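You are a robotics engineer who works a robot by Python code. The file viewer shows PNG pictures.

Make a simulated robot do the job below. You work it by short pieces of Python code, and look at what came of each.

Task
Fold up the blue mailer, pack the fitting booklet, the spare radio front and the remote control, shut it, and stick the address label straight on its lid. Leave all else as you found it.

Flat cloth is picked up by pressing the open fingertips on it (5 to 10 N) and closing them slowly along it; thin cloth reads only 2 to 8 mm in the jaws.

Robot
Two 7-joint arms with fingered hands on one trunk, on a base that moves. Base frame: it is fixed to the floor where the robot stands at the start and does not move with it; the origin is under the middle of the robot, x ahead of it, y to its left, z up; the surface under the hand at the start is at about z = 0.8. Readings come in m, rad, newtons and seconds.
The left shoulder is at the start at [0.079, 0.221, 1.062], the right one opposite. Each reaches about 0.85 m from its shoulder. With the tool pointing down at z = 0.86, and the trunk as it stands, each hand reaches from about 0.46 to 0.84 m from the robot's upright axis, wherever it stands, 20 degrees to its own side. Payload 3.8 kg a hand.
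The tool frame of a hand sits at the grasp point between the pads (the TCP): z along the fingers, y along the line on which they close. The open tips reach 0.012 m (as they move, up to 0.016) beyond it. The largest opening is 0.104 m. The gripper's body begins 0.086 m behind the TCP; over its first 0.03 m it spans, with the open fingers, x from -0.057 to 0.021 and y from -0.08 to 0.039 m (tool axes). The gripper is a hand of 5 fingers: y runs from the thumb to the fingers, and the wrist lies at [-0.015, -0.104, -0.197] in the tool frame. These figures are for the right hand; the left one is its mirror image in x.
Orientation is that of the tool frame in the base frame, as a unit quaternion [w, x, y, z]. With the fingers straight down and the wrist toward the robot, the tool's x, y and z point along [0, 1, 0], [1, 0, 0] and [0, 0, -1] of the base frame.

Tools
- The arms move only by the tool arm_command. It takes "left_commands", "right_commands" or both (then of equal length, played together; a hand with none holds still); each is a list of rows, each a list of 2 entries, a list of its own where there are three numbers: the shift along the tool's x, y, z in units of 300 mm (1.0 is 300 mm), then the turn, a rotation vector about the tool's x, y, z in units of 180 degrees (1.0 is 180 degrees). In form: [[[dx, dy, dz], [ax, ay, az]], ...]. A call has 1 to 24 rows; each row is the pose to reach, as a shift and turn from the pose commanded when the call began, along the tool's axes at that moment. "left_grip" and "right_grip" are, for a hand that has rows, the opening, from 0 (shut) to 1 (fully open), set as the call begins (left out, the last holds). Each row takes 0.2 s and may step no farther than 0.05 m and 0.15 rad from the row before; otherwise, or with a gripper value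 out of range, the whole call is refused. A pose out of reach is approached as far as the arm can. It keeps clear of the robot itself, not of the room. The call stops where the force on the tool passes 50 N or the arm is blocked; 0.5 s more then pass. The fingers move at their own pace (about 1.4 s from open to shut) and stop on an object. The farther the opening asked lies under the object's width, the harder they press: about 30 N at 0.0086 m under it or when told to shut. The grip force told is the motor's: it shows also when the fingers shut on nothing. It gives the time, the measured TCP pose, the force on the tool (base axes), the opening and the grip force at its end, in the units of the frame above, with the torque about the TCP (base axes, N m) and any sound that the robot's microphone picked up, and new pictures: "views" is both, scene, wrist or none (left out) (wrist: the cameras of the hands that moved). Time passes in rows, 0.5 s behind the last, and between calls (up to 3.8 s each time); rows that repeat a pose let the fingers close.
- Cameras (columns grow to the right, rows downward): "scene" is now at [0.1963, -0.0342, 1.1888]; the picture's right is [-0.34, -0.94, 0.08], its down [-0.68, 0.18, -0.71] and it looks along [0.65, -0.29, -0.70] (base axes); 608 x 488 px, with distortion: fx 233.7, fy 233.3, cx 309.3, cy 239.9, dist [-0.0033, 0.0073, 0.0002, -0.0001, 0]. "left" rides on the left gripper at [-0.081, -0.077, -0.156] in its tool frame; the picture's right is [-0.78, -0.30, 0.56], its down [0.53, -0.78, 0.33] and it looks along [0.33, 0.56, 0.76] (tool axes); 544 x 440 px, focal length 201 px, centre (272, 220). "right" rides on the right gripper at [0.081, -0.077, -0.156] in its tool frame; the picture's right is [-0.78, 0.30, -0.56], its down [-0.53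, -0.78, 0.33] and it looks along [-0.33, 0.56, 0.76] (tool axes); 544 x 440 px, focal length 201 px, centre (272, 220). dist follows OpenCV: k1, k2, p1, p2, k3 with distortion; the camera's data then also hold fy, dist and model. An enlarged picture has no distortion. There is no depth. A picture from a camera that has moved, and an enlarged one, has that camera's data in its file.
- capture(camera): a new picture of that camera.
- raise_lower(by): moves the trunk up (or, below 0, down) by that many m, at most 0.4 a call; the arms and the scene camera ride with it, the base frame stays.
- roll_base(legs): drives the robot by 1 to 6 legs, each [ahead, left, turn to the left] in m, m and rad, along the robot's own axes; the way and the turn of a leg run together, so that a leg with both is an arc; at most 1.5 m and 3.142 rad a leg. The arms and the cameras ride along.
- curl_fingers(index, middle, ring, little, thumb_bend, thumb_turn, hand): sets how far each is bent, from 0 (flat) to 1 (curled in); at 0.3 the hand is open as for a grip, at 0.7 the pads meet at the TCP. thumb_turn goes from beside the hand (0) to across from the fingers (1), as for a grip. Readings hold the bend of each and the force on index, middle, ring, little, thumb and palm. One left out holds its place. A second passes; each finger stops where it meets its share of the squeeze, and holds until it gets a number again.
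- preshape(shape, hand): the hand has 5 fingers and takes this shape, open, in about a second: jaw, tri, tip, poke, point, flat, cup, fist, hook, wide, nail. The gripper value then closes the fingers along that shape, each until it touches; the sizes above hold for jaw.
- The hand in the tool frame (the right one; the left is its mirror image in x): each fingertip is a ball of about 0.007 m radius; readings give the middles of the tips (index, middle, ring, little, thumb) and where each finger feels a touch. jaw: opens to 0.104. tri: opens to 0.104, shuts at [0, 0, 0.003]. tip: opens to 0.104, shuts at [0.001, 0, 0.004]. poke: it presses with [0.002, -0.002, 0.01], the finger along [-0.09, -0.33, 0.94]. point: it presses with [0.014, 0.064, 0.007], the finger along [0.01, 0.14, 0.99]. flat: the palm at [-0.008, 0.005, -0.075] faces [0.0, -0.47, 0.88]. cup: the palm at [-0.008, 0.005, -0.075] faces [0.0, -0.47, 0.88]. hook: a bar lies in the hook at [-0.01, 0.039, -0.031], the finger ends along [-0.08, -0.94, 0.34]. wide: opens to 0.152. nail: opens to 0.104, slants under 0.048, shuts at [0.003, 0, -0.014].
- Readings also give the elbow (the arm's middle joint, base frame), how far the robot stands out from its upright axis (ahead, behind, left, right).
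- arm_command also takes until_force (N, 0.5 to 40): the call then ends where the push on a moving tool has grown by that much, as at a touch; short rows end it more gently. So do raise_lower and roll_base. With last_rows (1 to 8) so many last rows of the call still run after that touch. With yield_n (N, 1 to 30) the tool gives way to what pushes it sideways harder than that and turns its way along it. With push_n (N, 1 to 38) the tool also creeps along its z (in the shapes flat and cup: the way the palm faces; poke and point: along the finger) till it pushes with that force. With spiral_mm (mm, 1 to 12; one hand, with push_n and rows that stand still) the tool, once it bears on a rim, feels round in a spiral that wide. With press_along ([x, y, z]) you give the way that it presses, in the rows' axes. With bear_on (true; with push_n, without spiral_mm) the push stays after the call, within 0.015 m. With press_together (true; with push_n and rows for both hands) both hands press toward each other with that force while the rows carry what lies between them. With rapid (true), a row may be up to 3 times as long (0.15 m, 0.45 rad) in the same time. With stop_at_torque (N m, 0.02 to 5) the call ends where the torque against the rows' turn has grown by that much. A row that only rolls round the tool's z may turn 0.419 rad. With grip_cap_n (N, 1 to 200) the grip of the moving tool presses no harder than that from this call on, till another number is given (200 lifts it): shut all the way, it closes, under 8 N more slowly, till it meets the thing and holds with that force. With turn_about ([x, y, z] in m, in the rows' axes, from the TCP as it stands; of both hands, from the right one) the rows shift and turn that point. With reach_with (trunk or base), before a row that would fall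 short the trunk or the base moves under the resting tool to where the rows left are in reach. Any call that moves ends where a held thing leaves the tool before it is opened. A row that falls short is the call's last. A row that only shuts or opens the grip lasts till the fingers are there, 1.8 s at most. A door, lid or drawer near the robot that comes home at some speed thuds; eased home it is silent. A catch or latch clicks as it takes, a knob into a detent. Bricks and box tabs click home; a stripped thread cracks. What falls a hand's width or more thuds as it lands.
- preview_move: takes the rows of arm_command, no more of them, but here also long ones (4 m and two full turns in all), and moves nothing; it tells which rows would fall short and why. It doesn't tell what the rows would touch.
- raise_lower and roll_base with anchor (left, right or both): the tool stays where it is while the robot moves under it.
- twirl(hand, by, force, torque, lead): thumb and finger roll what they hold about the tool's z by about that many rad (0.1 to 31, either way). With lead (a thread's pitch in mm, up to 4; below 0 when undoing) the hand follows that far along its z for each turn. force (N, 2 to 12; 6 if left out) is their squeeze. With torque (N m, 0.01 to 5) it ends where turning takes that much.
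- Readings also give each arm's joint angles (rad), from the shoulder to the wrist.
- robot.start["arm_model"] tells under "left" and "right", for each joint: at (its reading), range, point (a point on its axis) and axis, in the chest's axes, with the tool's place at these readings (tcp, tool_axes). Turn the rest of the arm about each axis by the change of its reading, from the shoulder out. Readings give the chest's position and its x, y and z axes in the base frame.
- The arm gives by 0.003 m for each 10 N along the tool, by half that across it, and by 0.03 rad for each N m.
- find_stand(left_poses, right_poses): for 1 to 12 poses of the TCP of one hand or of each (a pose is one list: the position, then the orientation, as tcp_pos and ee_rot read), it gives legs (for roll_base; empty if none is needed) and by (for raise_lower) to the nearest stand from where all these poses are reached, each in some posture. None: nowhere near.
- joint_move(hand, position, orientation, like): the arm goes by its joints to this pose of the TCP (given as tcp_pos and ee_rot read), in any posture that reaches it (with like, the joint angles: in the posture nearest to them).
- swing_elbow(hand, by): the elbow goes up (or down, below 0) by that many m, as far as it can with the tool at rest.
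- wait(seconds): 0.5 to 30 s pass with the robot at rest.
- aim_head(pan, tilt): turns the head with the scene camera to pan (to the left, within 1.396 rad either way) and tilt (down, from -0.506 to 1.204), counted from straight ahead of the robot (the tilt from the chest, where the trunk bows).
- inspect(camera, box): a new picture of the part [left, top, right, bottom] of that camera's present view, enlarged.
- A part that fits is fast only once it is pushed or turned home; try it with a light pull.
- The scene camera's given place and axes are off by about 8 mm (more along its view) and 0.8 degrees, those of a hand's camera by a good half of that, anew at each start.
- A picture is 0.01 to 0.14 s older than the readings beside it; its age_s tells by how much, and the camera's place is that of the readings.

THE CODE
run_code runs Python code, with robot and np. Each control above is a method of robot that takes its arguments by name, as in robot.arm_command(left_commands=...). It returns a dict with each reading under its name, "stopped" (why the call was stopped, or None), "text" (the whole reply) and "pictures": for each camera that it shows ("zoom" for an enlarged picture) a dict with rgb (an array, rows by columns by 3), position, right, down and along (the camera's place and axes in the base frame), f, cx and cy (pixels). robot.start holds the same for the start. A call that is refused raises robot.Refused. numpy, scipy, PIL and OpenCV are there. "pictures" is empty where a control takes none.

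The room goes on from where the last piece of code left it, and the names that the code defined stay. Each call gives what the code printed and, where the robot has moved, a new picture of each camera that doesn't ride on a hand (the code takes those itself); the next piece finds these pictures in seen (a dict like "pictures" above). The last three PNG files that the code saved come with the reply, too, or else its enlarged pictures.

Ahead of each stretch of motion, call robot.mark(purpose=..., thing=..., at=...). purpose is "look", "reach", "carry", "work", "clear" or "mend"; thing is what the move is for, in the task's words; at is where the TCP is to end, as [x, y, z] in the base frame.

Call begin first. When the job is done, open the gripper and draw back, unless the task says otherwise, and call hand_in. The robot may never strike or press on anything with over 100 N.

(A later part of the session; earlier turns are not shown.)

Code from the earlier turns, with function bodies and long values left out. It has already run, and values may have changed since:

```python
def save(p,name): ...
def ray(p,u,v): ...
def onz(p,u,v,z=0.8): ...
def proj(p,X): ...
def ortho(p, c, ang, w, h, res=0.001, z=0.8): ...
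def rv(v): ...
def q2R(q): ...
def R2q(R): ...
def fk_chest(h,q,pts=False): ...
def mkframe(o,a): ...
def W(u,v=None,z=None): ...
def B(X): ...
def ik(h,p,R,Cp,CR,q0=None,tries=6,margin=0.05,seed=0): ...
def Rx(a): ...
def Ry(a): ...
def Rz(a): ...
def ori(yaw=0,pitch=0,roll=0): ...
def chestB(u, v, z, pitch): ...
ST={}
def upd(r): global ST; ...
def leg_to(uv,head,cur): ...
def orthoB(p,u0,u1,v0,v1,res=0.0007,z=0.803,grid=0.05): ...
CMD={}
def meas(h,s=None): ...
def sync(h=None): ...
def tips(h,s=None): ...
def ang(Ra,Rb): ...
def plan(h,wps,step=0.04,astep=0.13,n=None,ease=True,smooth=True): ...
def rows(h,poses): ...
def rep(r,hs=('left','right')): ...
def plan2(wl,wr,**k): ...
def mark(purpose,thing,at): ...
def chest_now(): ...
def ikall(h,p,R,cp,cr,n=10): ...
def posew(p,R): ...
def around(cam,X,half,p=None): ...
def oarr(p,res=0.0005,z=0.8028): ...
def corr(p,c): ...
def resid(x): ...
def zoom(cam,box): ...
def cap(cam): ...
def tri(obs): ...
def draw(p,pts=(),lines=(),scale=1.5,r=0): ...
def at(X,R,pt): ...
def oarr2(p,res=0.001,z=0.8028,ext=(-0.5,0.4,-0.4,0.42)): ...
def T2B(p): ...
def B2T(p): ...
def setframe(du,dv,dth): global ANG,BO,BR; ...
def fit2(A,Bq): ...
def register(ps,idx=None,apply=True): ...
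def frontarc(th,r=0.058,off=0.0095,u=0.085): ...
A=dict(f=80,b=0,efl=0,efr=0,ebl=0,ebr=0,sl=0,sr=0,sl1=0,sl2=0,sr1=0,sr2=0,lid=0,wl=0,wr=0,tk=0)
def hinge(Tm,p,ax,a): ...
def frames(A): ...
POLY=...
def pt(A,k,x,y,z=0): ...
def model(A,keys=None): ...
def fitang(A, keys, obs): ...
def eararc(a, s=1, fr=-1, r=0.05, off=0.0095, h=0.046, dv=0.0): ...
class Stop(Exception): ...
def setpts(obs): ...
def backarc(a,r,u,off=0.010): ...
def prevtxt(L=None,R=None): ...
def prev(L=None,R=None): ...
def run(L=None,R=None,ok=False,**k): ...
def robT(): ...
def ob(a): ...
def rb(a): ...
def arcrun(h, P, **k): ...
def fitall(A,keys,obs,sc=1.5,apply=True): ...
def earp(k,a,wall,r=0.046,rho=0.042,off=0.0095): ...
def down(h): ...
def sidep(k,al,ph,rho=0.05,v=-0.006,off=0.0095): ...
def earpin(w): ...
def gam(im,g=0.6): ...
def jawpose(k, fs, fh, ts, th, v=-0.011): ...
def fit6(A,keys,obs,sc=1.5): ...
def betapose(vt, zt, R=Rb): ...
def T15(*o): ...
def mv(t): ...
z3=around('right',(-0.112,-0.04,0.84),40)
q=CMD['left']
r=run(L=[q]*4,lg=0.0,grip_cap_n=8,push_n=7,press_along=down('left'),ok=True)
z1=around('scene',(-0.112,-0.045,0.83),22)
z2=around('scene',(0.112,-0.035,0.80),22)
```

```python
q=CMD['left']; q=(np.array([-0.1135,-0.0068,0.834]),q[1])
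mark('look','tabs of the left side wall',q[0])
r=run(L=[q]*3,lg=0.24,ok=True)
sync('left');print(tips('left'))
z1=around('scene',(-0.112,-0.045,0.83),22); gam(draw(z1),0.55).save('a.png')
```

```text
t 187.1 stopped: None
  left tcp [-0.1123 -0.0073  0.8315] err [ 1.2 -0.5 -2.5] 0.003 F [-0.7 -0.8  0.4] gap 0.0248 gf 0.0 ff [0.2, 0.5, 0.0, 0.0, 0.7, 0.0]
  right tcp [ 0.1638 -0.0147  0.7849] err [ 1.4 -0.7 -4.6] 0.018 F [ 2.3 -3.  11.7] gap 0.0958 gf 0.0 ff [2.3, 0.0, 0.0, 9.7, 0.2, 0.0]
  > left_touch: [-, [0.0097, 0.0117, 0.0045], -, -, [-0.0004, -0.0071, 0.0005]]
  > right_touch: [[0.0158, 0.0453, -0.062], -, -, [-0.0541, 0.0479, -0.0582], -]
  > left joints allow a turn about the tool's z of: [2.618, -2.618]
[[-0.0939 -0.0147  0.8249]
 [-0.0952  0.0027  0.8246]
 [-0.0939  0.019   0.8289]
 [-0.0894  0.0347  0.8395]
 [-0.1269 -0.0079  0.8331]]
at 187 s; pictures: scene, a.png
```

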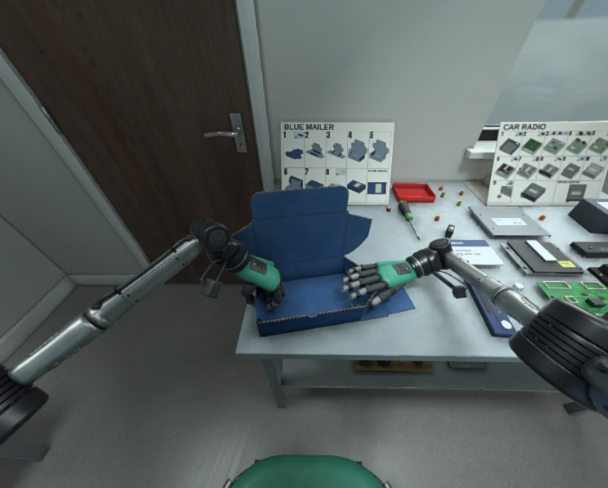

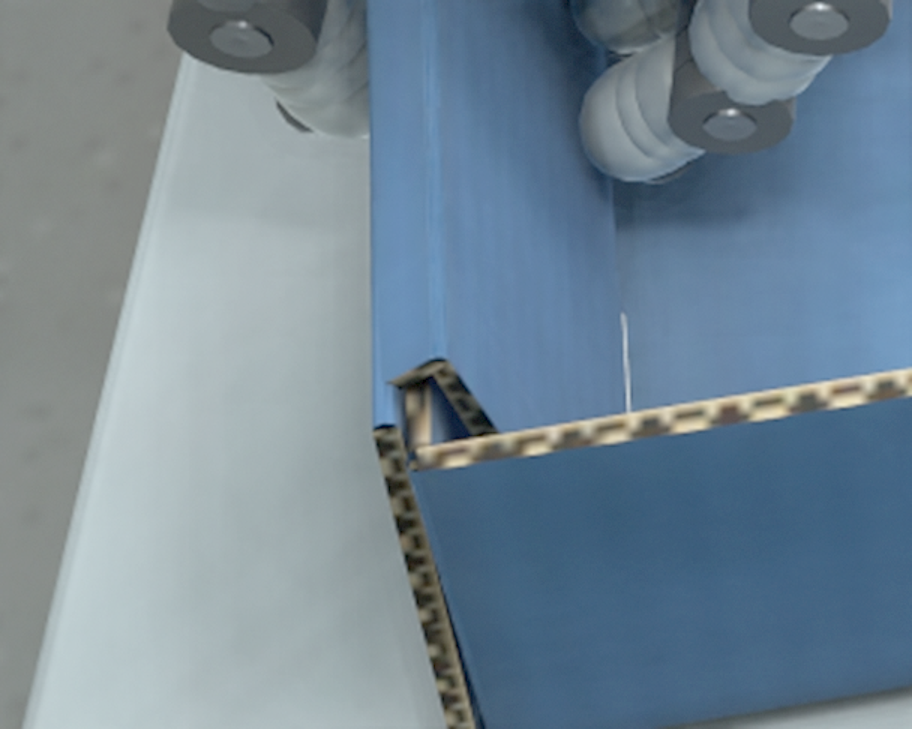

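```python
qL=(np.array([-0.1155,-0.007,0.829]),ori(-93,4))
mark('work','left side wall of the mailer',qL[0])
r=run(L=plan('left',[qL],n=3,ease=False),lg=0.0,grip_cap_n=30,hold=2,ok=True)
PT=np.array([0.014,0.064,0.007])
Rp=ori(5,3); qp=at((-0.1125,-0.059,0.895),Rp,PT)
sync('right');p,R=CMD['right']
P=plan('right',[(p+[0,0,0.035],R),(np.array([0.07,-0.08,0.875]),ori(55,20)),(qp[0]+[0.02,-0.02,0.01],ori(12,5)),qp])
print(len(P),prevtxt(None,P)[:600], prevtxt(None,P+[(qp[0]-[0,0,0.022],Rp)])[:600])
z1=around('scene',(-0.112,-0.045,0.83),22); gam(draw(z1,pts=[(-0.1125,-0.0705,0.8755),(-0.118,-0.075,0.8724),(-0.112,-0.024,0.8028)]),0.55).save('a.png')
```

```text
t 188.6 stopped: None
  left tcp [-0.1171 -0.0063  0.8302] err [-1.6  0.7  1.2] 0.009 F [-4.5 -0.   0.4] gap 0.0127 gf 29.5 ff [12.8, 4.3, 2.7, 0.0, 23.9, 0.0]
  right tcp [ 0.1634 -0.0161  0.777 ] err [  1.   -2.1 -12.5] 0.01 F [ 3.8 -1.1  8.5] gap 0.0002 gf 0.1 ff [2.3, 0.2, 0.1, 4.1, 2.8, 0.0]
  > left_touch: [[-0.0085, 0.0078, 0.0017], [0.011, 0.0066, 0.0019], [0.027, 0.0067, -0.0004], -, [-0.0013, -0.0017, 0.0007]]
  > right_touch: [[0.0172, 0.0355, -0.07], -, -, [-0.0534, 0.0312, -0.068], [0.0367, 0.0592, -0.0464]]
  > left joints allow a turn about the tool's z of: [2.443, -2.793]
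16 every row is in reach every row is in reach
at 189 s; pictures: scene, a.png
```

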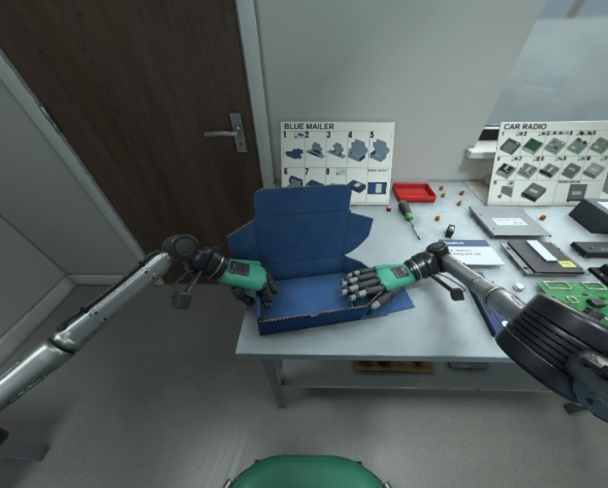

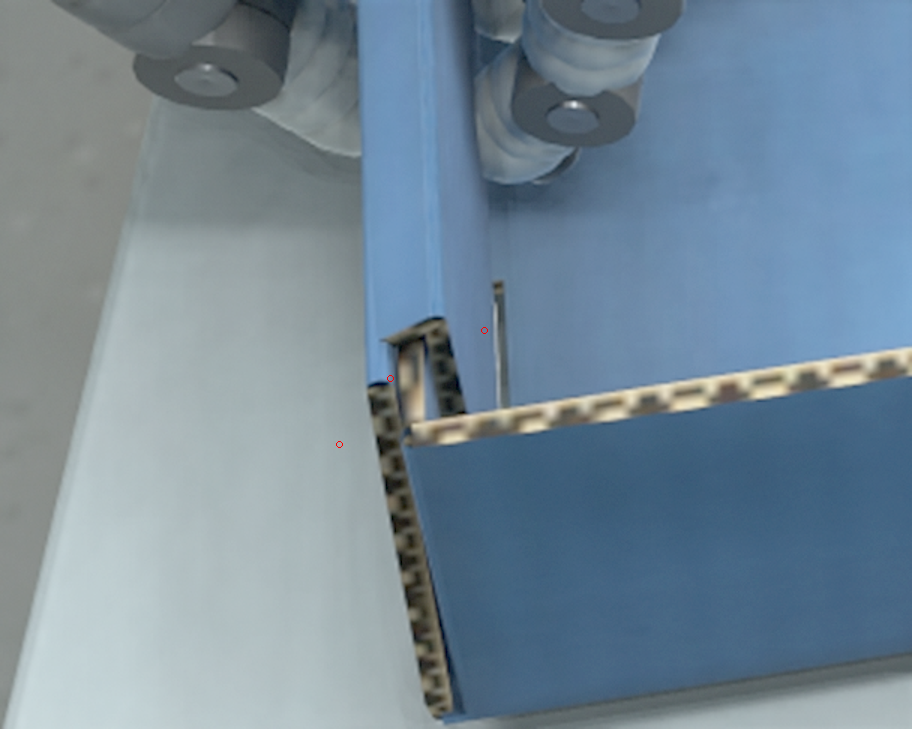

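```python
mark('reach','top of the left side wall',qp[0])
sync('right');p,R=CMD['right']
PR=plan('right',[(p+[0,0,0.04],R),(np.array([0.10,-0.06,0.865]),ori(70,25))])
PL=plan('left',[(qL[0]+[0,0,-0.006],qL[1])],n=len(PR))
try:
    r=run(L=PL,R=PR,quiet=True)
except Stop as e:
    print('STOP',e); raise
sync('right')
r=upd(robot.preshape(shape='point',hand='right'))
P=plan('right',[(qp[0]+[0.05,-0.02,0.015],ori(20,7)),(qp[0]+[0.004,-0.006,0.008],Rp)])
r=run(R=P)
print(tips('right'),ST['right_fingertips'])
pl=cap('left');pr=cap('right')
zl2=around('left',(-0.115,-0.06,0.875),40,pl); gam(draw(zl2)).save('a.png')
zr2=around('right',(-0.115,-0.06,0.875),40,pr); gam(draw(zr2)).save('b.png')
zs0=around('scene',(0,0,0.84),120);gam(draw(zs0,lines=model(A,['f','b','lid','base'])),0.8).save('c.png')
```

```text
t 194.8 stopped: None
  left tcp [-0.1154 -0.0052  0.8226] err [ 0.1  1.8 -0.4] 0.004 F [-0.3 -1.2 -0.1] gap 0.009 gf 30.4 ff [15.3, 6.8, 2.6, 0.5, 25.4, 0.0]
  right tcp [-0.0881 -0.1274  0.9053] err [ 0.8  0.4 -1.3] 0.013 F [-0.4 -0.3  0.4] gap 0.0958 gf 0.1 ff [0.1, 0.0, 0.0, 0.1, 0.0, 0.1]
  > left_touch: [[-0.0048, 0.006, 0.0023], [0.0108, 0.0046, 0.0015], [0.0288, 0.0034, -0.0018], [0.0422, 0.0051, -0.0129], [0.0022, -0.0044, 0.002]]
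  > right joints allow a turn about the tool's z of: [0.349, -4.363]
[[-0.107  -0.066   0.9099]
 [-0.0787 -0.1362  0.9631]
 [-0.0625 -0.1386  0.9668]
 [-0.0511 -0.1385  0.9724]
 [-0.1091 -0.0994  0.9335]] [[0.014, 0.0629, -0.001], [-0.0091, -0.0061, -0.0582], [-0.0251, -0.0096, -0.062], [-0.0365, -0.01, -0.0675], [0.0185, 0.0312, -0.0266]]
at 195 s; pictures: scene, a.png, b.png, c.png
```

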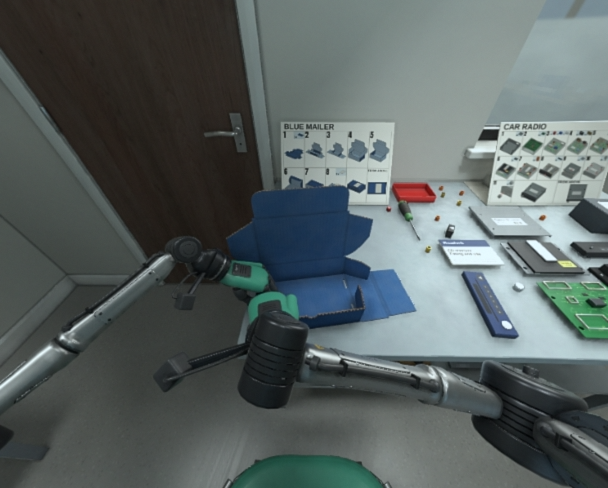

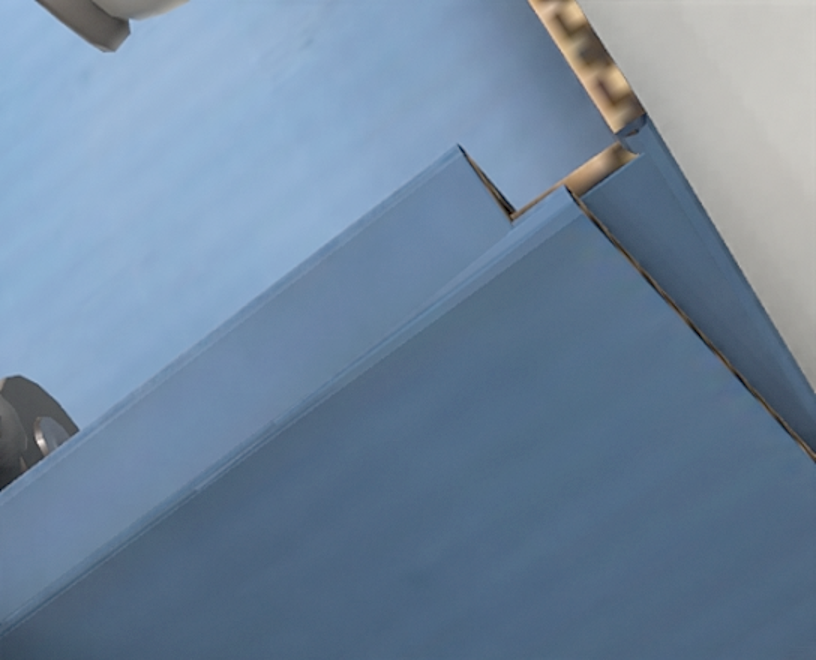

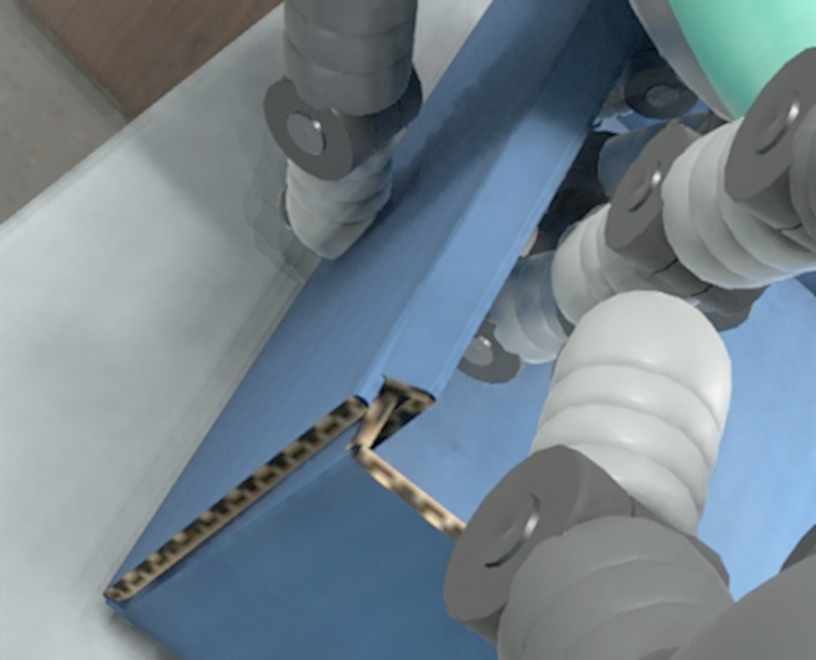

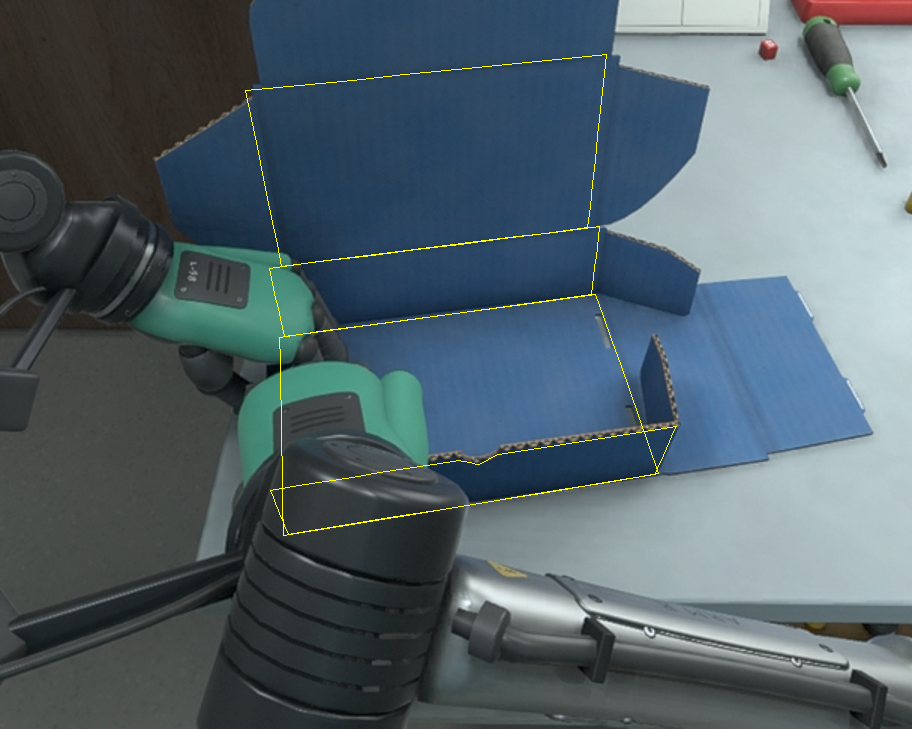

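```python
print('apex',T15((zl2,460,146),(zr2,435,398)),'outer top',T15((zl2,570,188),(zr2,366,400)),'strip outer',T15((zl2,512,222),(zr2,384,378)))
X=T15((zl2,460,146),(zr2,435,398))[0]
print([B(onz(zl2,(u+.5)/1.5-.5,(v+.5)/1.5-.5,X[2])) for u,v in ((0,488),(200,342))], B(onz(zr2,(600+.5)/1.5-.5,(108+.5)/1.5-.5,X[2])))
print(T15((zl2,640,122),(zr2,354,450)))
print(tips('left'))
```

```text
apex (array([-0.1106, -0.0708,  0.8814]), [0.5, 0.5]) outer top (array([-0.1168, -0.075 ,  0.8786]), [0.4, 0.4]) strip outer (array([-0.1162, -0.0708,  0.8786]), [0.5, 0.5])
[array([-0.1089, -0.0296,  0.8814]), array([-0.1096, -0.0482,  0.8814])] [-0.1102 -0.015   0.8814]
(array([-0.1149, -0.0808,  0.8774]), [0.4, 0.4])
[[-0.1072 -0.0103  0.8204]
 [-0.1054  0.0057  0.8214]
 [-0.1051  0.0223  0.823 ]
 [-0.1039  0.0364  0.8355]
 [-0.1242 -0.0011  0.8197]]
at 195 s; pictures: none, as the robot has not moved
```

```python
IT=np.array([0.014,0.0629,-0.001])
q=at((-0.1132,-0.059,0.8875),Rp,IT)
mark('work','top of the left side wall',q[0]-[0,0,0.006])
PR=plan('right',[(q[0]+[0,0,0.006],Rp),q],step=0.01)
PL=plan('left',[(CMD['left'][0]+[0,0,-0.0055],None)],n=len(PR))
r=run(L=PL,R=PR);print(tips('right')[0])
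r=run(R=[q]*8,push_n=20,bear_on=True,press_along=down('right'),ok=True);print(tips('right')[0])
zl2=around('left',(-0.115,-0.06,0.875),40); gam(draw(zl2)).save('a.png')
zr2=around('right',(-0.115,-0.06,0.875),40); gam(draw(zr2)).save('b.png')
```

```text
t 195.9 stopped: None
  left tcp [-0.1164 -0.0059  0.8195] err [-0.9  1.1  2. ] 0.003 F [-1.1  0.2  4.1] gap 0.0091 gf 29.8 ff [15.1, 7.7, 2.9, 0.6, 27.1, 0.1]
  right tcp [-0.0931 -0.1195  0.8813] err [ 0.7  0.8 -1.9] 0.014 F [0.3 0.8 0.7] gap 0.0958 gf 0.0 ff [0.1, 0.0, 0.0, 0.1, 0.0, 0.0]
  > left_touch: [[-0.0048, 0.0055, 0.0026], [0.0097, 0.0044, 0.0012], [0.027, 0.0049, 0.0002], [0.0432, 0.0061, -0.0123], [0.0019, -0.0052, 0.0016]]
  > left joints allow a turn about the tool's z of: [2.443, -1.396]
  > right joints allow a turn about the tool's z of: [0.698, -4.363]
[-0.112  -0.0581  0.8856]
t 198.0 stopped: None
  left tcp [-0.1168 -0.0064  0.8194] err [-1.3  0.6  1.9] 0.007 F [0.1 2.9 1.6] gap 0.0092 gf 29.7 ff [15.1, 6.9, 3.0, 0.4, 26.3, 0.1]
  right tcp [-0.0946 -0.1192  0.8721] err [ -0.9   1.1 -11.1] 0.06 F [ 1.2 -5.4 19.3] gap 0.0001 gf 0.1 ff [19.5, 0.1, 0.0, 0.1, 0.0, 0.0]
  > left_touch: [[-0.0051, 0.0048, 0.0017], [0.0107, 0.0055, 0.0015], [0.0271, 0.0046, -0.0008], [0.0427, 0.0058, -0.0129], [0.0025, -0.0053, 0.0019]]
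  > right_touch: [[0.017, 0.0707, 0.0033], -, -, -, -]
  > right joints allow a turn about the tool's z of: [0.524, -4.363]
[-0.1133 -0.0559  0.8803]
at 198 s; pictures: scene, a.png, b.png
```

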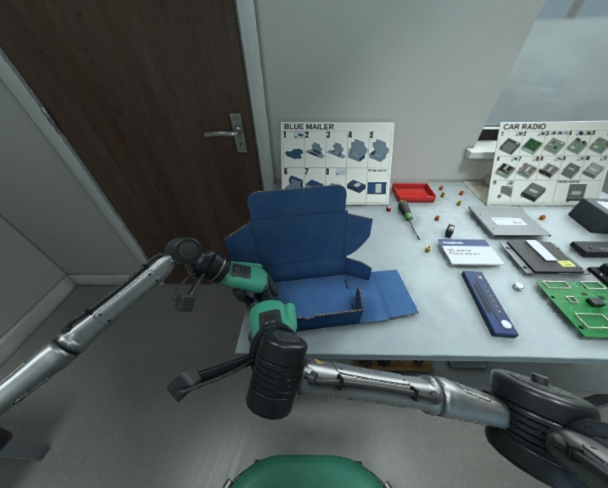

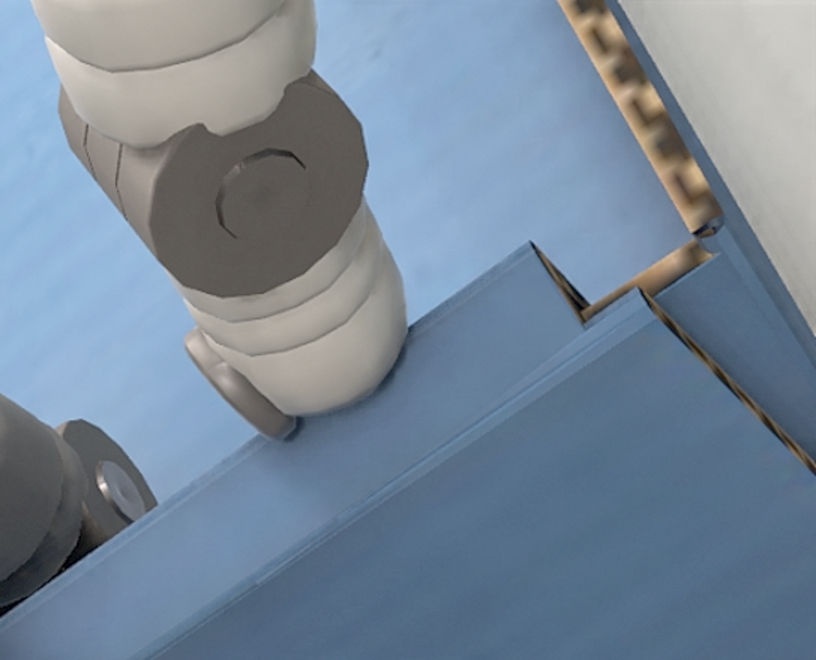

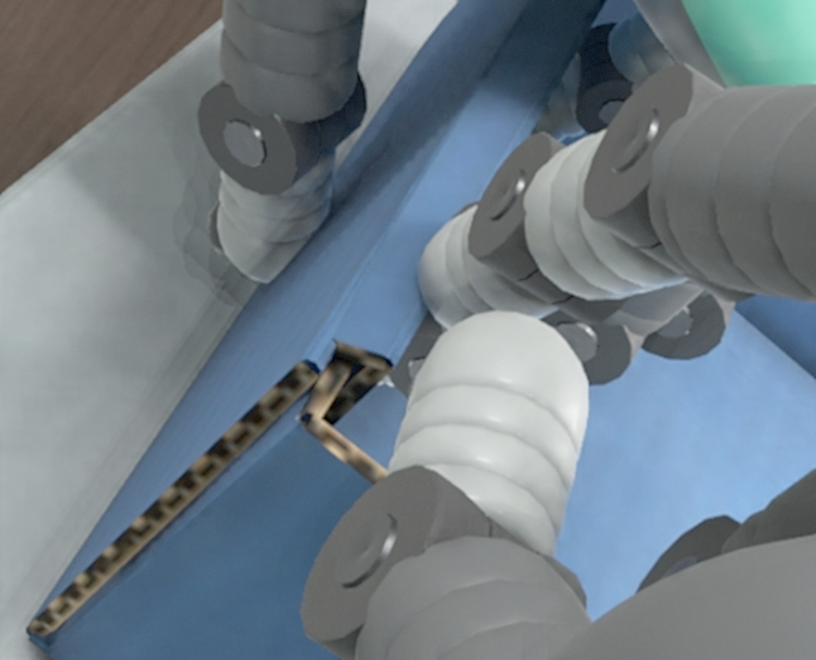

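```python
mark('work','left side wall of the mailer',CMD['left'][0])
r=run(L=[CMD['left']]*3,lg=0.0,grip_cap_n=3,ok=True);print(tips('right')[0],tips('left'))
zl2=around('left',(-0.115,-0.06,0.875),40); gam(draw(zl2)).save('a.png')
zr2=around('right',(-0.115,-0.06,0.875),40); gam(draw(zr2)).save('b.png')
```

```text
t 199.1 stopped: None
  left tcp [-0.1158 -0.0069  0.8189] err [-0.3  0.1  1.4] 0.004 F [0.1 2.4 1.1] gap 0.0126 gf 4.1 ff [1.4, 0.3, 0.5, 0.0, 3.0, 0.0]
  right tcp [-0.0932 -0.1182  0.8718] err [ 1.5  0.9 -0.3] 0.006 F [ 1.5 -2.9 18.1] gap 0.0961 gf 0.0 ff [18.9, 0.0, 0.0, 0.0, 0.1, 0.0]
  > left_touch: [[-0.0057, 0.0047, 0.0013], -, [0.0283, 0.0057, -0.0001], -, [0.0035, -0.0051, 0.002]]
  > right_touch: [[0.0157, 0.0681, 0.0036], -, -, -, -]
  > left joints allow a turn about the tool's z of: [2.443, -1.745]
[-0.1111 -0.0563  0.8797] [[-0.1051 -0.0135  0.8171]
 [-0.1032  0.0034  0.8178]
 [-0.103   0.0199  0.8201]
 [-0.1023  0.035   0.833 ]
 [-0.1263 -0.0026  0.8168]]
at 200 s; pictures: scene, a.png, b.png
```

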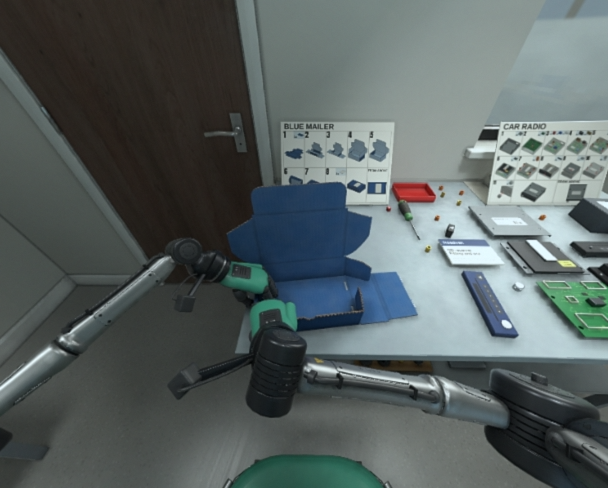

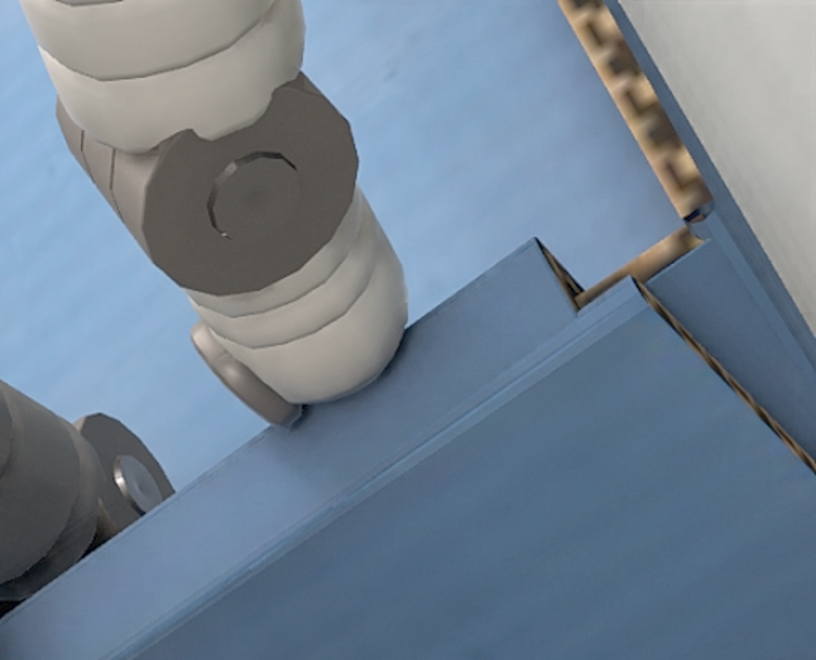

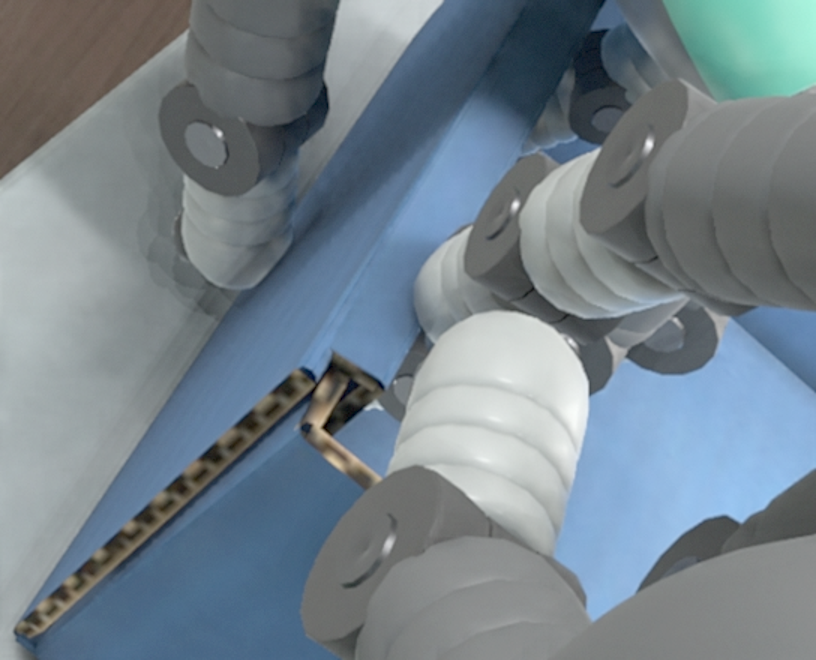

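```python
print('apex',T15((zl2,537,238),(zr2,384,387)),'strip outer',T15((zl2,579,311),(zr2,331,352)),'outer top',T15((zl2,634,277),(zr2,314,374)))
print(B(onz(zr2,(18+.5)/1.5-.5,(636+.5)/1.5-.5,0.8014)))
print(r['text'][-900:])
z1=around('scene',(-0.10,0.04,0.81),30); gam(draw(z1),0.55).save('a.png')
z3=around('right',(-0.11,-0.065,0.87),17); gam(draw(z3),0.55).save('b.png')
```

```text
apex (array([-0.1161, -0.0707,  0.8763]), [0.2, 0.2]) strip outer (array([-0.1226, -0.0705,  0.8755]), [0.2, 0.2]) outer top (array([-0.1231, -0.0745,  0.8756]), [0.3, 0.3])
[-0.1226 -0.071   0.8014]
ressing with: 20
right_torque: [0.2, -1.27, -0.06]
right_finger_gap: 0.0961
right_gripper_force: 0.0
right_shape: point
right_bend: [0.28, 1.0, 1.0, 1.0, 0.99, 0.87]
right_finger forces: [18.9, 0.0, 0.0, 0.0, 0.1, 0.0]
right_fingertips: [[0.0132, 0.0636, -0.0009], [-0.0091, -0.0061, -0.0582], [-0.0251, -0.0096, -0.062], [-0.0365, -0.01, -0.0675], [0.0185, 0.0312, -0.0266]]
right_touch: [[0.0157, 0.0681, 0.0036], -, -, -, -]
right_joint angles: [0.684, 0.312, -1.314, 2.176, -0.019, -1.662, 1.134]
right_elbow: [0.323, 0.2601, 0.9589]
left joints allow a turn about the tool's z of: [2.443, -1.745]
trunk travel left (down, up): [-0.268, 0.188]
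robot x, y, heading: [0.2288, 0.5972, -0.346]
stands out: [0.51, 0.327, 0.472, 0.352]
chest position: [0.2243, 0.5969, 1.1957]
chest axes: [[0.9384, -0.3329, -0.0929], [0.3344, 0.9424, 0.0005], [0.0874, -0.0315, 0.9957]]
head pan, tilt: [-0.002, 0.649]
at 200 s; pictures: a.png, b.png
```

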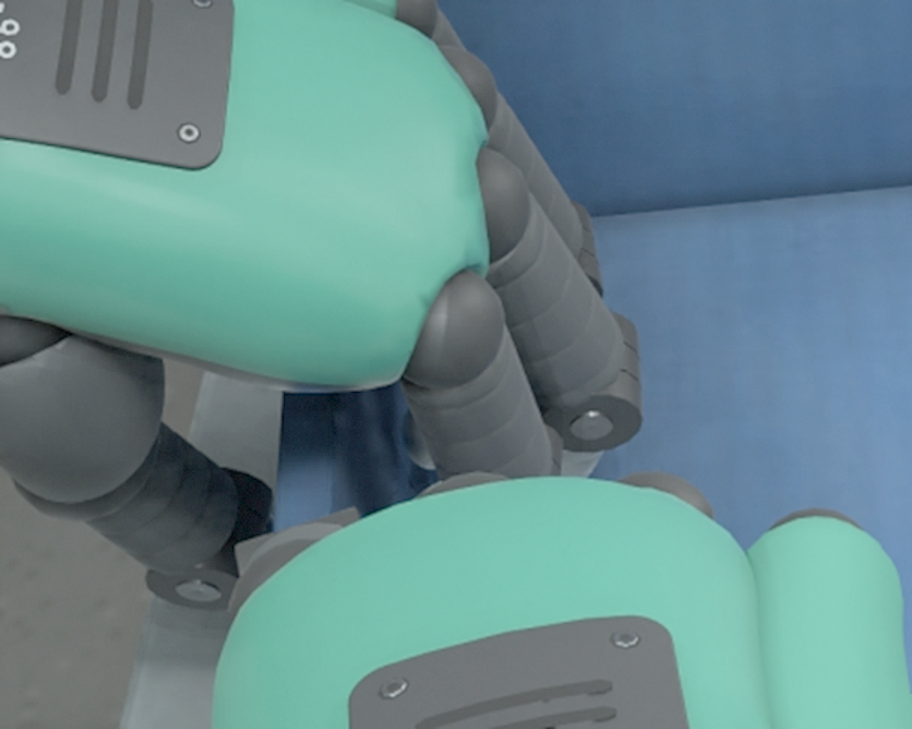

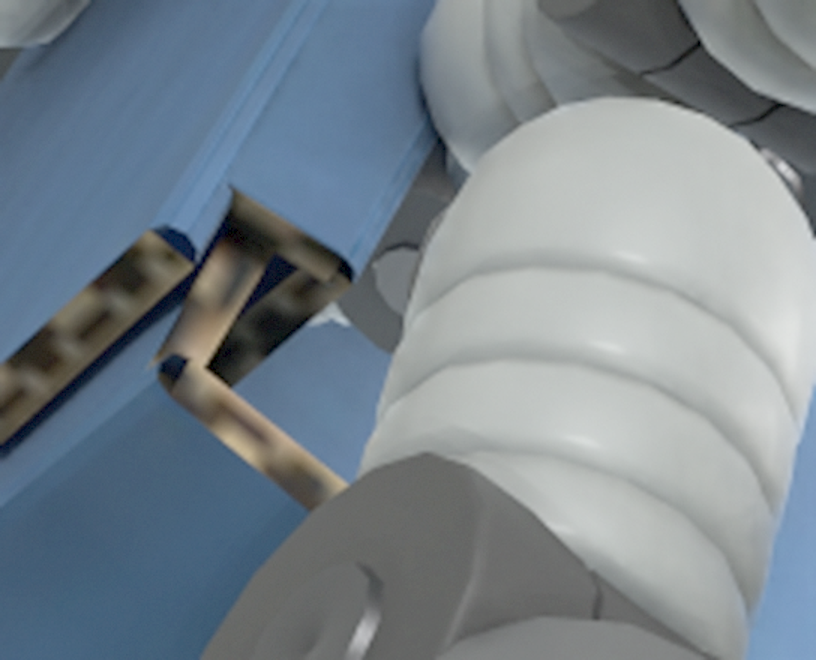

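```python
q=(CMD['left'][0]+[0.001,0,0.008],CMD['left'][1])
mark('clear','left side wall of the mailer',q[0])
r=run(L=[CMD['left'],CMD['left'],(CMD['left'][0]+[0.0005,0,0.004],q[1]),q],lg=0.28,ok=True);print(tips('right')[0],tips('left'))
z3=around('right',(-0.11,-0.065,0.87),17); gam(draw(z3),0.55).save('b.png')
zr2=around('right',(-0.115,-0.06,0.875),40); gam(draw(zr2)).save('a.png')
```

```text
t 201.8 stopped: None
  left tcp [-0.115  -0.0078  0.8263] err [-0.5 -0.8  0.8] 0.002 F [ 0.  -0.7  0. ] gap 0.0296 gf 0.2 ff [0.1, 0.1, 0.1, 0.0, 0.1, 0.0]
  right tcp [-0.0931 -0.1172  0.8722] err [1.5 2.  0.1] 0.007 F [ 1.8 -1.9 19.8] gap 0.0 gf 0.1 ff [19.6, 0.0, 0.1, 0.0, 0.0, 0.0]
  > right_touch: [[0.0167, 0.0685, 0.0052], -, -, -, -]
  > left joints allow a turn about the tool's z of: [2.443, -2.269]
  > heard: click, click
[-0.1119 -0.056   0.8797] [[-0.0932 -0.0144  0.8233]
 [-0.0932  0.0023  0.824 ]
 [-0.0912  0.0174  0.8276]
 [-0.0908  0.0331  0.8408]
 [-0.1371 -0.0071  0.8221]]
at 202 s; pictures: scene, b.png, a.png
```

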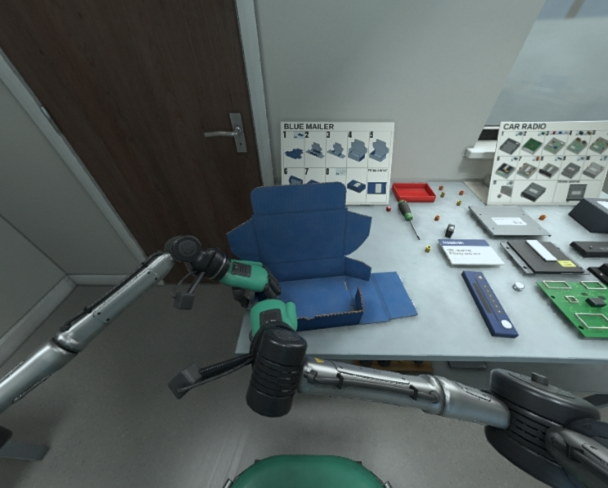

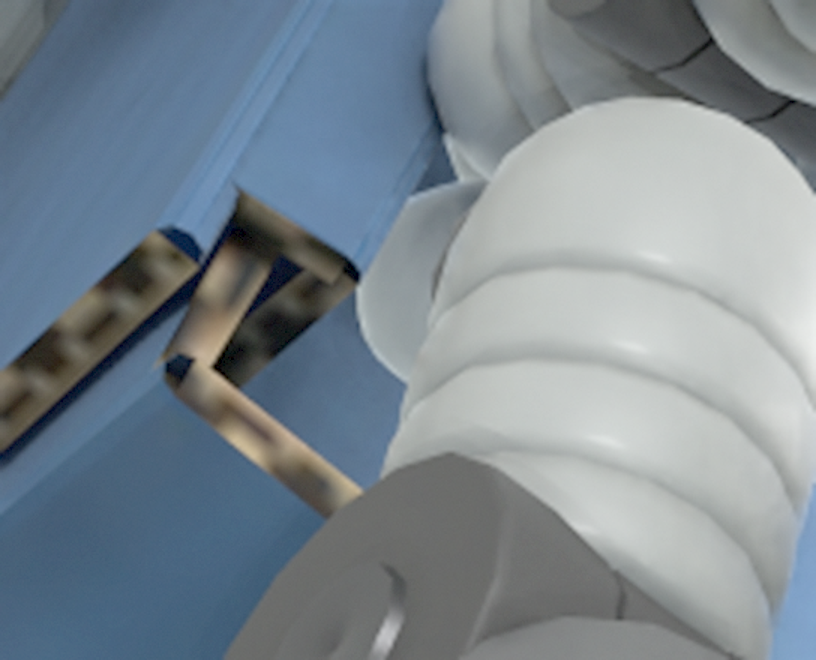

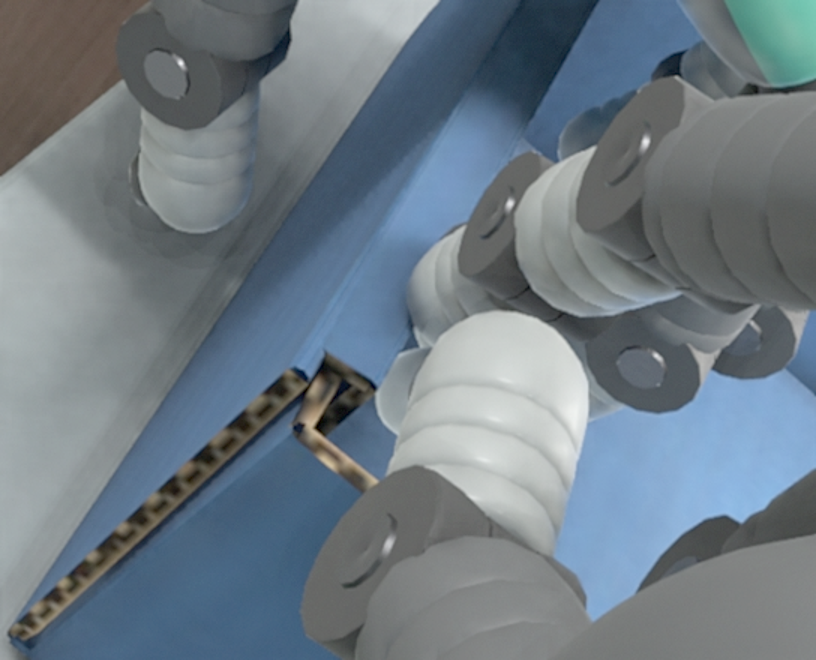

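```python
zs=around('scene',(0.12,0.0,0.85),70);gam(draw(zs),0.8).save('a.png')
zl=around('left',(0.125,0.0,0.85),50); gam(draw(zl),0.8).save('b.png')
```

```text
at 202 s; pictures: a.png, b.png
```

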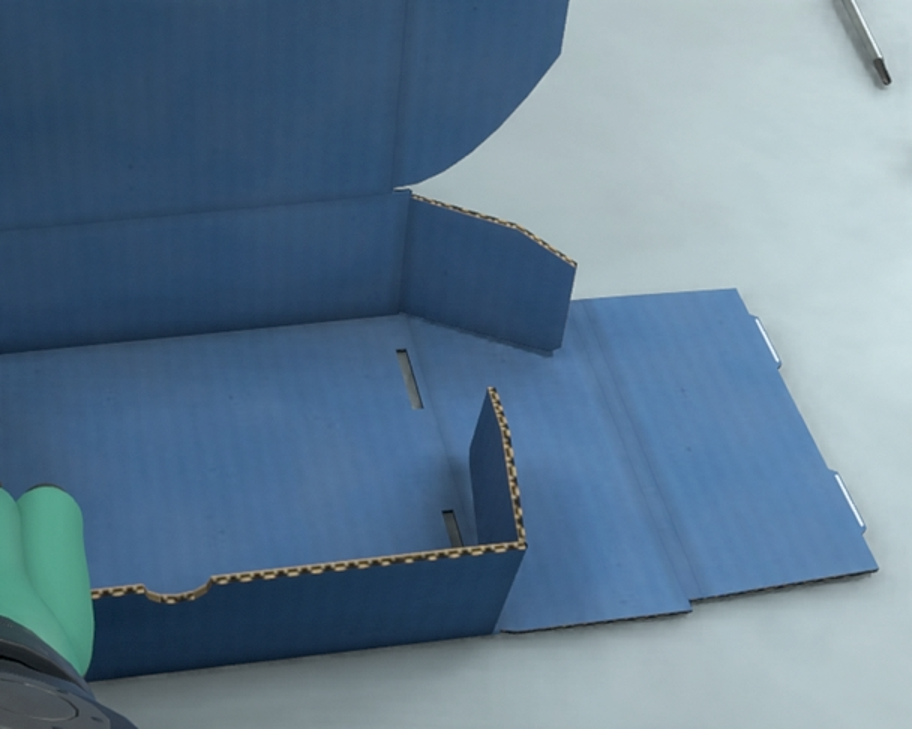

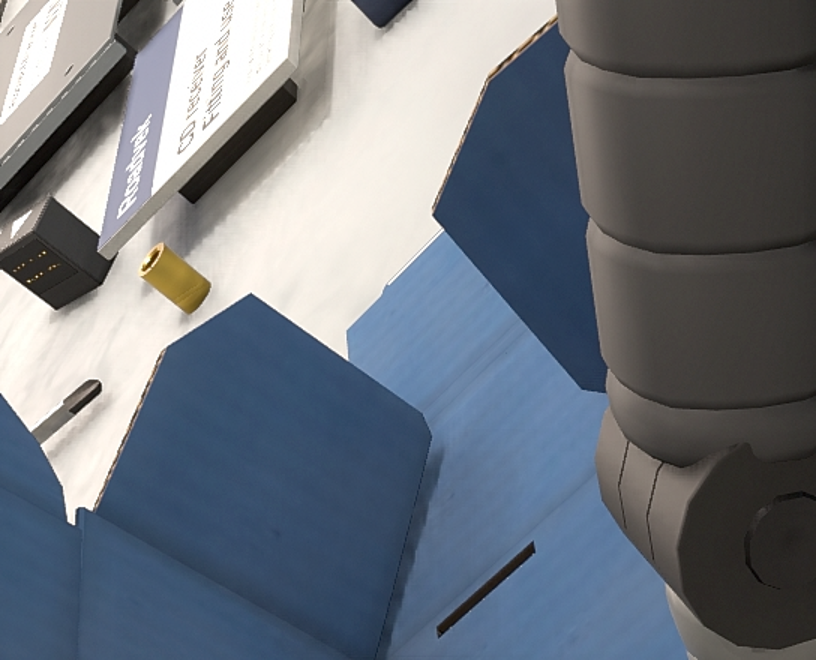

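```python
POLY['ebr']=[(115,77),(184.5,77),(184.5,127),(165,139),(115,142)]
A.update(efr=85,ebr=35,sl=90,sl1=83,sl2=97,efl=90,ebl=90)
obs=[(zs,524,546,'f',115,-144.5),(zs,177,597,'f',0,-134),(zs,492,389,'efr',184.5,-127),(zs,691,611,'sr',189,-75),(zs,412,196,'ebr',115,142),(zs,575,265,'ebr',184.5,127),(zs,737,290,'sr2',265,68),(zs,877,571,'sr2',265,-68),(zs,560,54,'wr',168.5,208),
(zl,434,213,'efr',184.5,-127),(zl,251,294,'ebr',184.5,127),(zl,95,511,'ebr',115,142),(zl,347,331,'sr2',265,68),(zl2,700,212,'f',-115,-144.5),(zr2,12,636,'base',-118,-75)]
obs=[o for o in obs if o[0] is not zl2]
fitall(A,['f','b','efr','ebr'],obs)
print(tips('left'),meas('left')[0],tips('right')[0])
print(robT())
```

```text
[ 1.6 -0.8 -3.1] {'f': 83.6, 'b': 83.8, 'efr': 82.1, 'ebr': 30.8} res mm [ 0.9  0.6  1.1  0.2  0.5 -0.  -1.5  0.3  0.1 -0.2  0.7  1.6 -0.5  1.9 -0.7  0.8  0.5 -0.  -0.8  1.7 -0.1  2.7 -0.1  4.7  2.6  4.6  2.7  0.4]
box in table frame [-0.1335 -0.0588] 7.063740269228872
[[-0.0939 -0.0187  0.8233]
 [-0.0948 -0.0021  0.824 ]
 [-0.0936  0.0131  0.8276]
 [-0.0941  0.0288  0.8408]
 [-0.1381 -0.0139  0.8221]] [-0.116  -0.0133  0.8263] [-0.1103 -0.0612  0.8797]
(array([-0.1303, -0.5306,  0.    ]), np.float64(-0.32085636527326067))
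at 202 s; pictures: none, as the robot has not moved
```

```python
sync('right');sync('left')
Re=ori(0,-20)
ep=lambda a:earp('ebr',a,A['b'],r=0.054,rho=0.053,off=0.0088)
print(ep(18),ep(90),ep(126))
s0=ep(18)
p,R=CMD['right']
PR=plan('right',[(p+[0.004,-0.003,0.03],R),at((0.02,-0.04,0.925),ori(2,-6),IT),at((0.15,0.05,0.905),Re,IT),at(s0+[0,0,0.018],Re,IT),at(s0,Re,IT)])
qL=(np.array([-0.1148,-0.008,0.838]),ori(-92,-8))
PL=plan('left',[qL],n=5); 
mark('reach','right back ear of the mailer',PR[-1][0])
print(len(PR),prevtxt(PL,PR))
r=run(L=PL,R=PR,ok=True)
print(tips('right')[0],tips('left'))
zs0=around('scene',(0,0,0.84),120);gam(draw(zs0,lines=model(A,['f','b','lid','base','ebr'])),0.8).save('a.png')
zr2=around('right',s0,60); gam(draw(zr2,lines=model(A,['ebr']))).save('b.png')
```

```text
[0.1691 0.0715 0.855 ] [0.1238 0.0261 0.8599] [0.0904 0.0312 0.8594]
11 every row is in reach
t 205.0 stopped: None
  left tcp [-0.1136 -0.0079  0.8379] err [ 1.2  0.1 -0.1] 0.006 F [ 0.1  1.  -0.8] gap 0.0296 gf 0.1 ff [0.0, 0.0, 0.0, 0.0, 0.0, 0.0]
  right tcp [0.1839 0.0122 0.8654] err [  0.8   0.2 -10.2] 0.054 F [-0.5 -0.1  0.8] gap 0.0962 gf 0.1 ff [0.1, 0.1, 0.1, 0.0, 0.0, 0.0]
  > left joints allow a turn about the tool's z of: [2.443, -2.618]
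  > right joints allow a turn about the tool's z of: [2.094, -1.745]
[0.1703 0.0703 0.8411] [[-0.0927 -0.014   0.8305]
 [-0.093   0.0027  0.8313]
 [-0.0905  0.0178  0.8346]
 [-0.0878  0.0334  0.8477]
 [-0.1361 -0.0076  0.8382]]
at 205 s; pictures: scene, a.png, b.png
```

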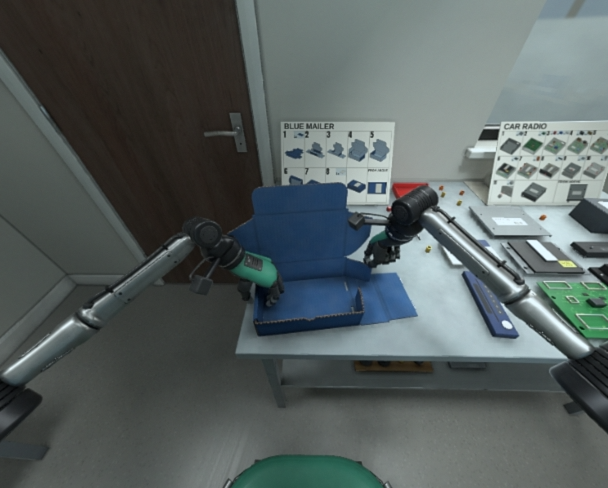

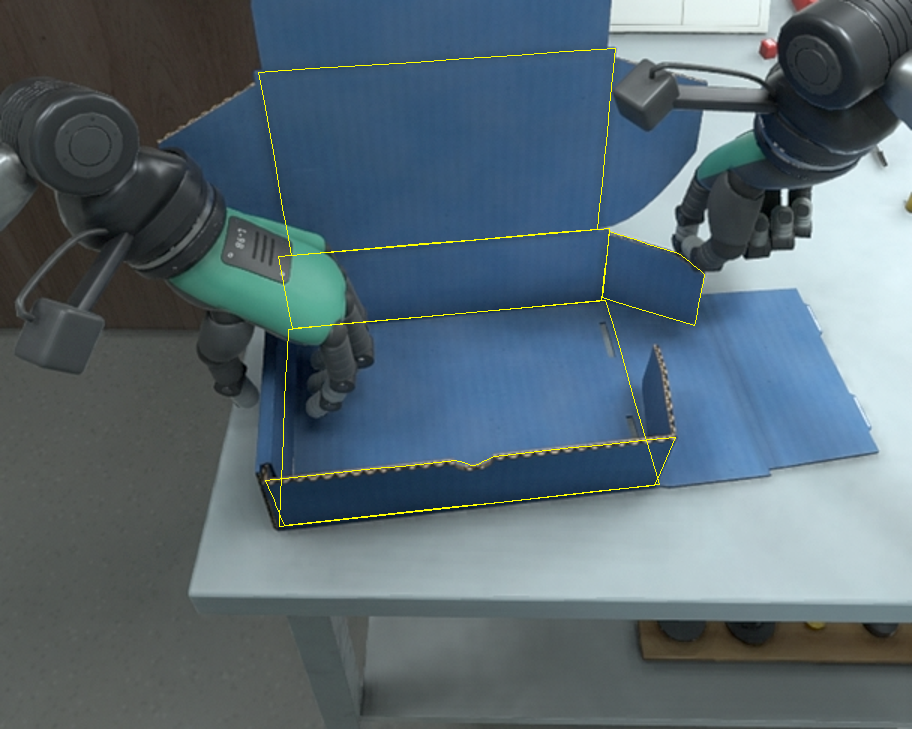

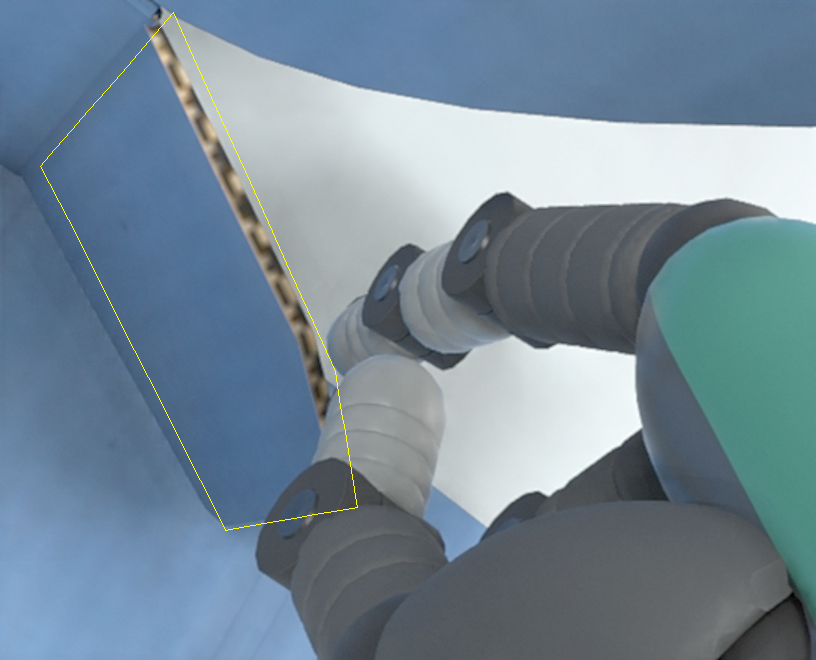

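```python
sync('right')
PR=plan('right',[at(ep(20)+[0,0,0.002],Re,IT)],n=2,ease=False)+[at(ep(a),Re,IT) for a in (30,45,62,79,96,110,120,126,126)]
mark('work','right back ear of the mailer',PR[-1][0])
r=run(L=[CMD['left']]*len(PR),R=PR,lg=0.0,grip_cap_n=30,ok=True)
print(tips('right')[0],tips('left'))
zs0=around('scene',(0,0,0.84),120);gam(draw(zs0,lines=model(dict(A,ebr=126),['f','b','lid','base','ebr'])),0.8).save('a.png')
zr2=around('right',ep(126),60); gam(draw(zr2,lines=model(dict(A,ebr=126),['ebr']))).save('b.png')
```

```text
t 207.4 stopped: None
  left tcp [-0.1143 -0.0078  0.8376] err [ 0.5  0.2 -0.4] 0.007 F [-0.5 -0.4 -0.6] gap 0.003 gf 30.4 ff [17.9, 5.2, 3.4, 0.0, 27.1, 0.1]
  right tcp [ 0.1033 -0.0284  0.8788] err [-1.1 -0.1 -1.2] 0.007 F [ 0.  -0.1  0. ] gap 0.0962 gf 0.1 ff [0.6, 0.0, 0.0, 0.1, 0.0, 0.0]
  > left_touch: [[-0.0079, 0.0032, 0.0039], [0.0111, 0.0009, 0.003], [0.0267, -0.002, 0.0001], -, [-0.0016, -0.0071, 0.0018]]
  > right_touch: [[0.0185, 0.0656, -0.0034], -, -, -, -]
  > left joints allow a turn about the tool's z of: [2.443, -2.618]
  > right joints allow a turn about the tool's z of: [2.443, -2.443]
[0.0902 0.0291 0.8583] [[-0.1075 -0.0157  0.8327]
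 [-0.1083  0.0033  0.8339]
 [-0.1105  0.0207  0.8371]
 [-0.107   0.0349  0.8501]
 [-0.1265 -0.009   0.8374]]
at 207 s; pictures: scene, a.png, b.png
```

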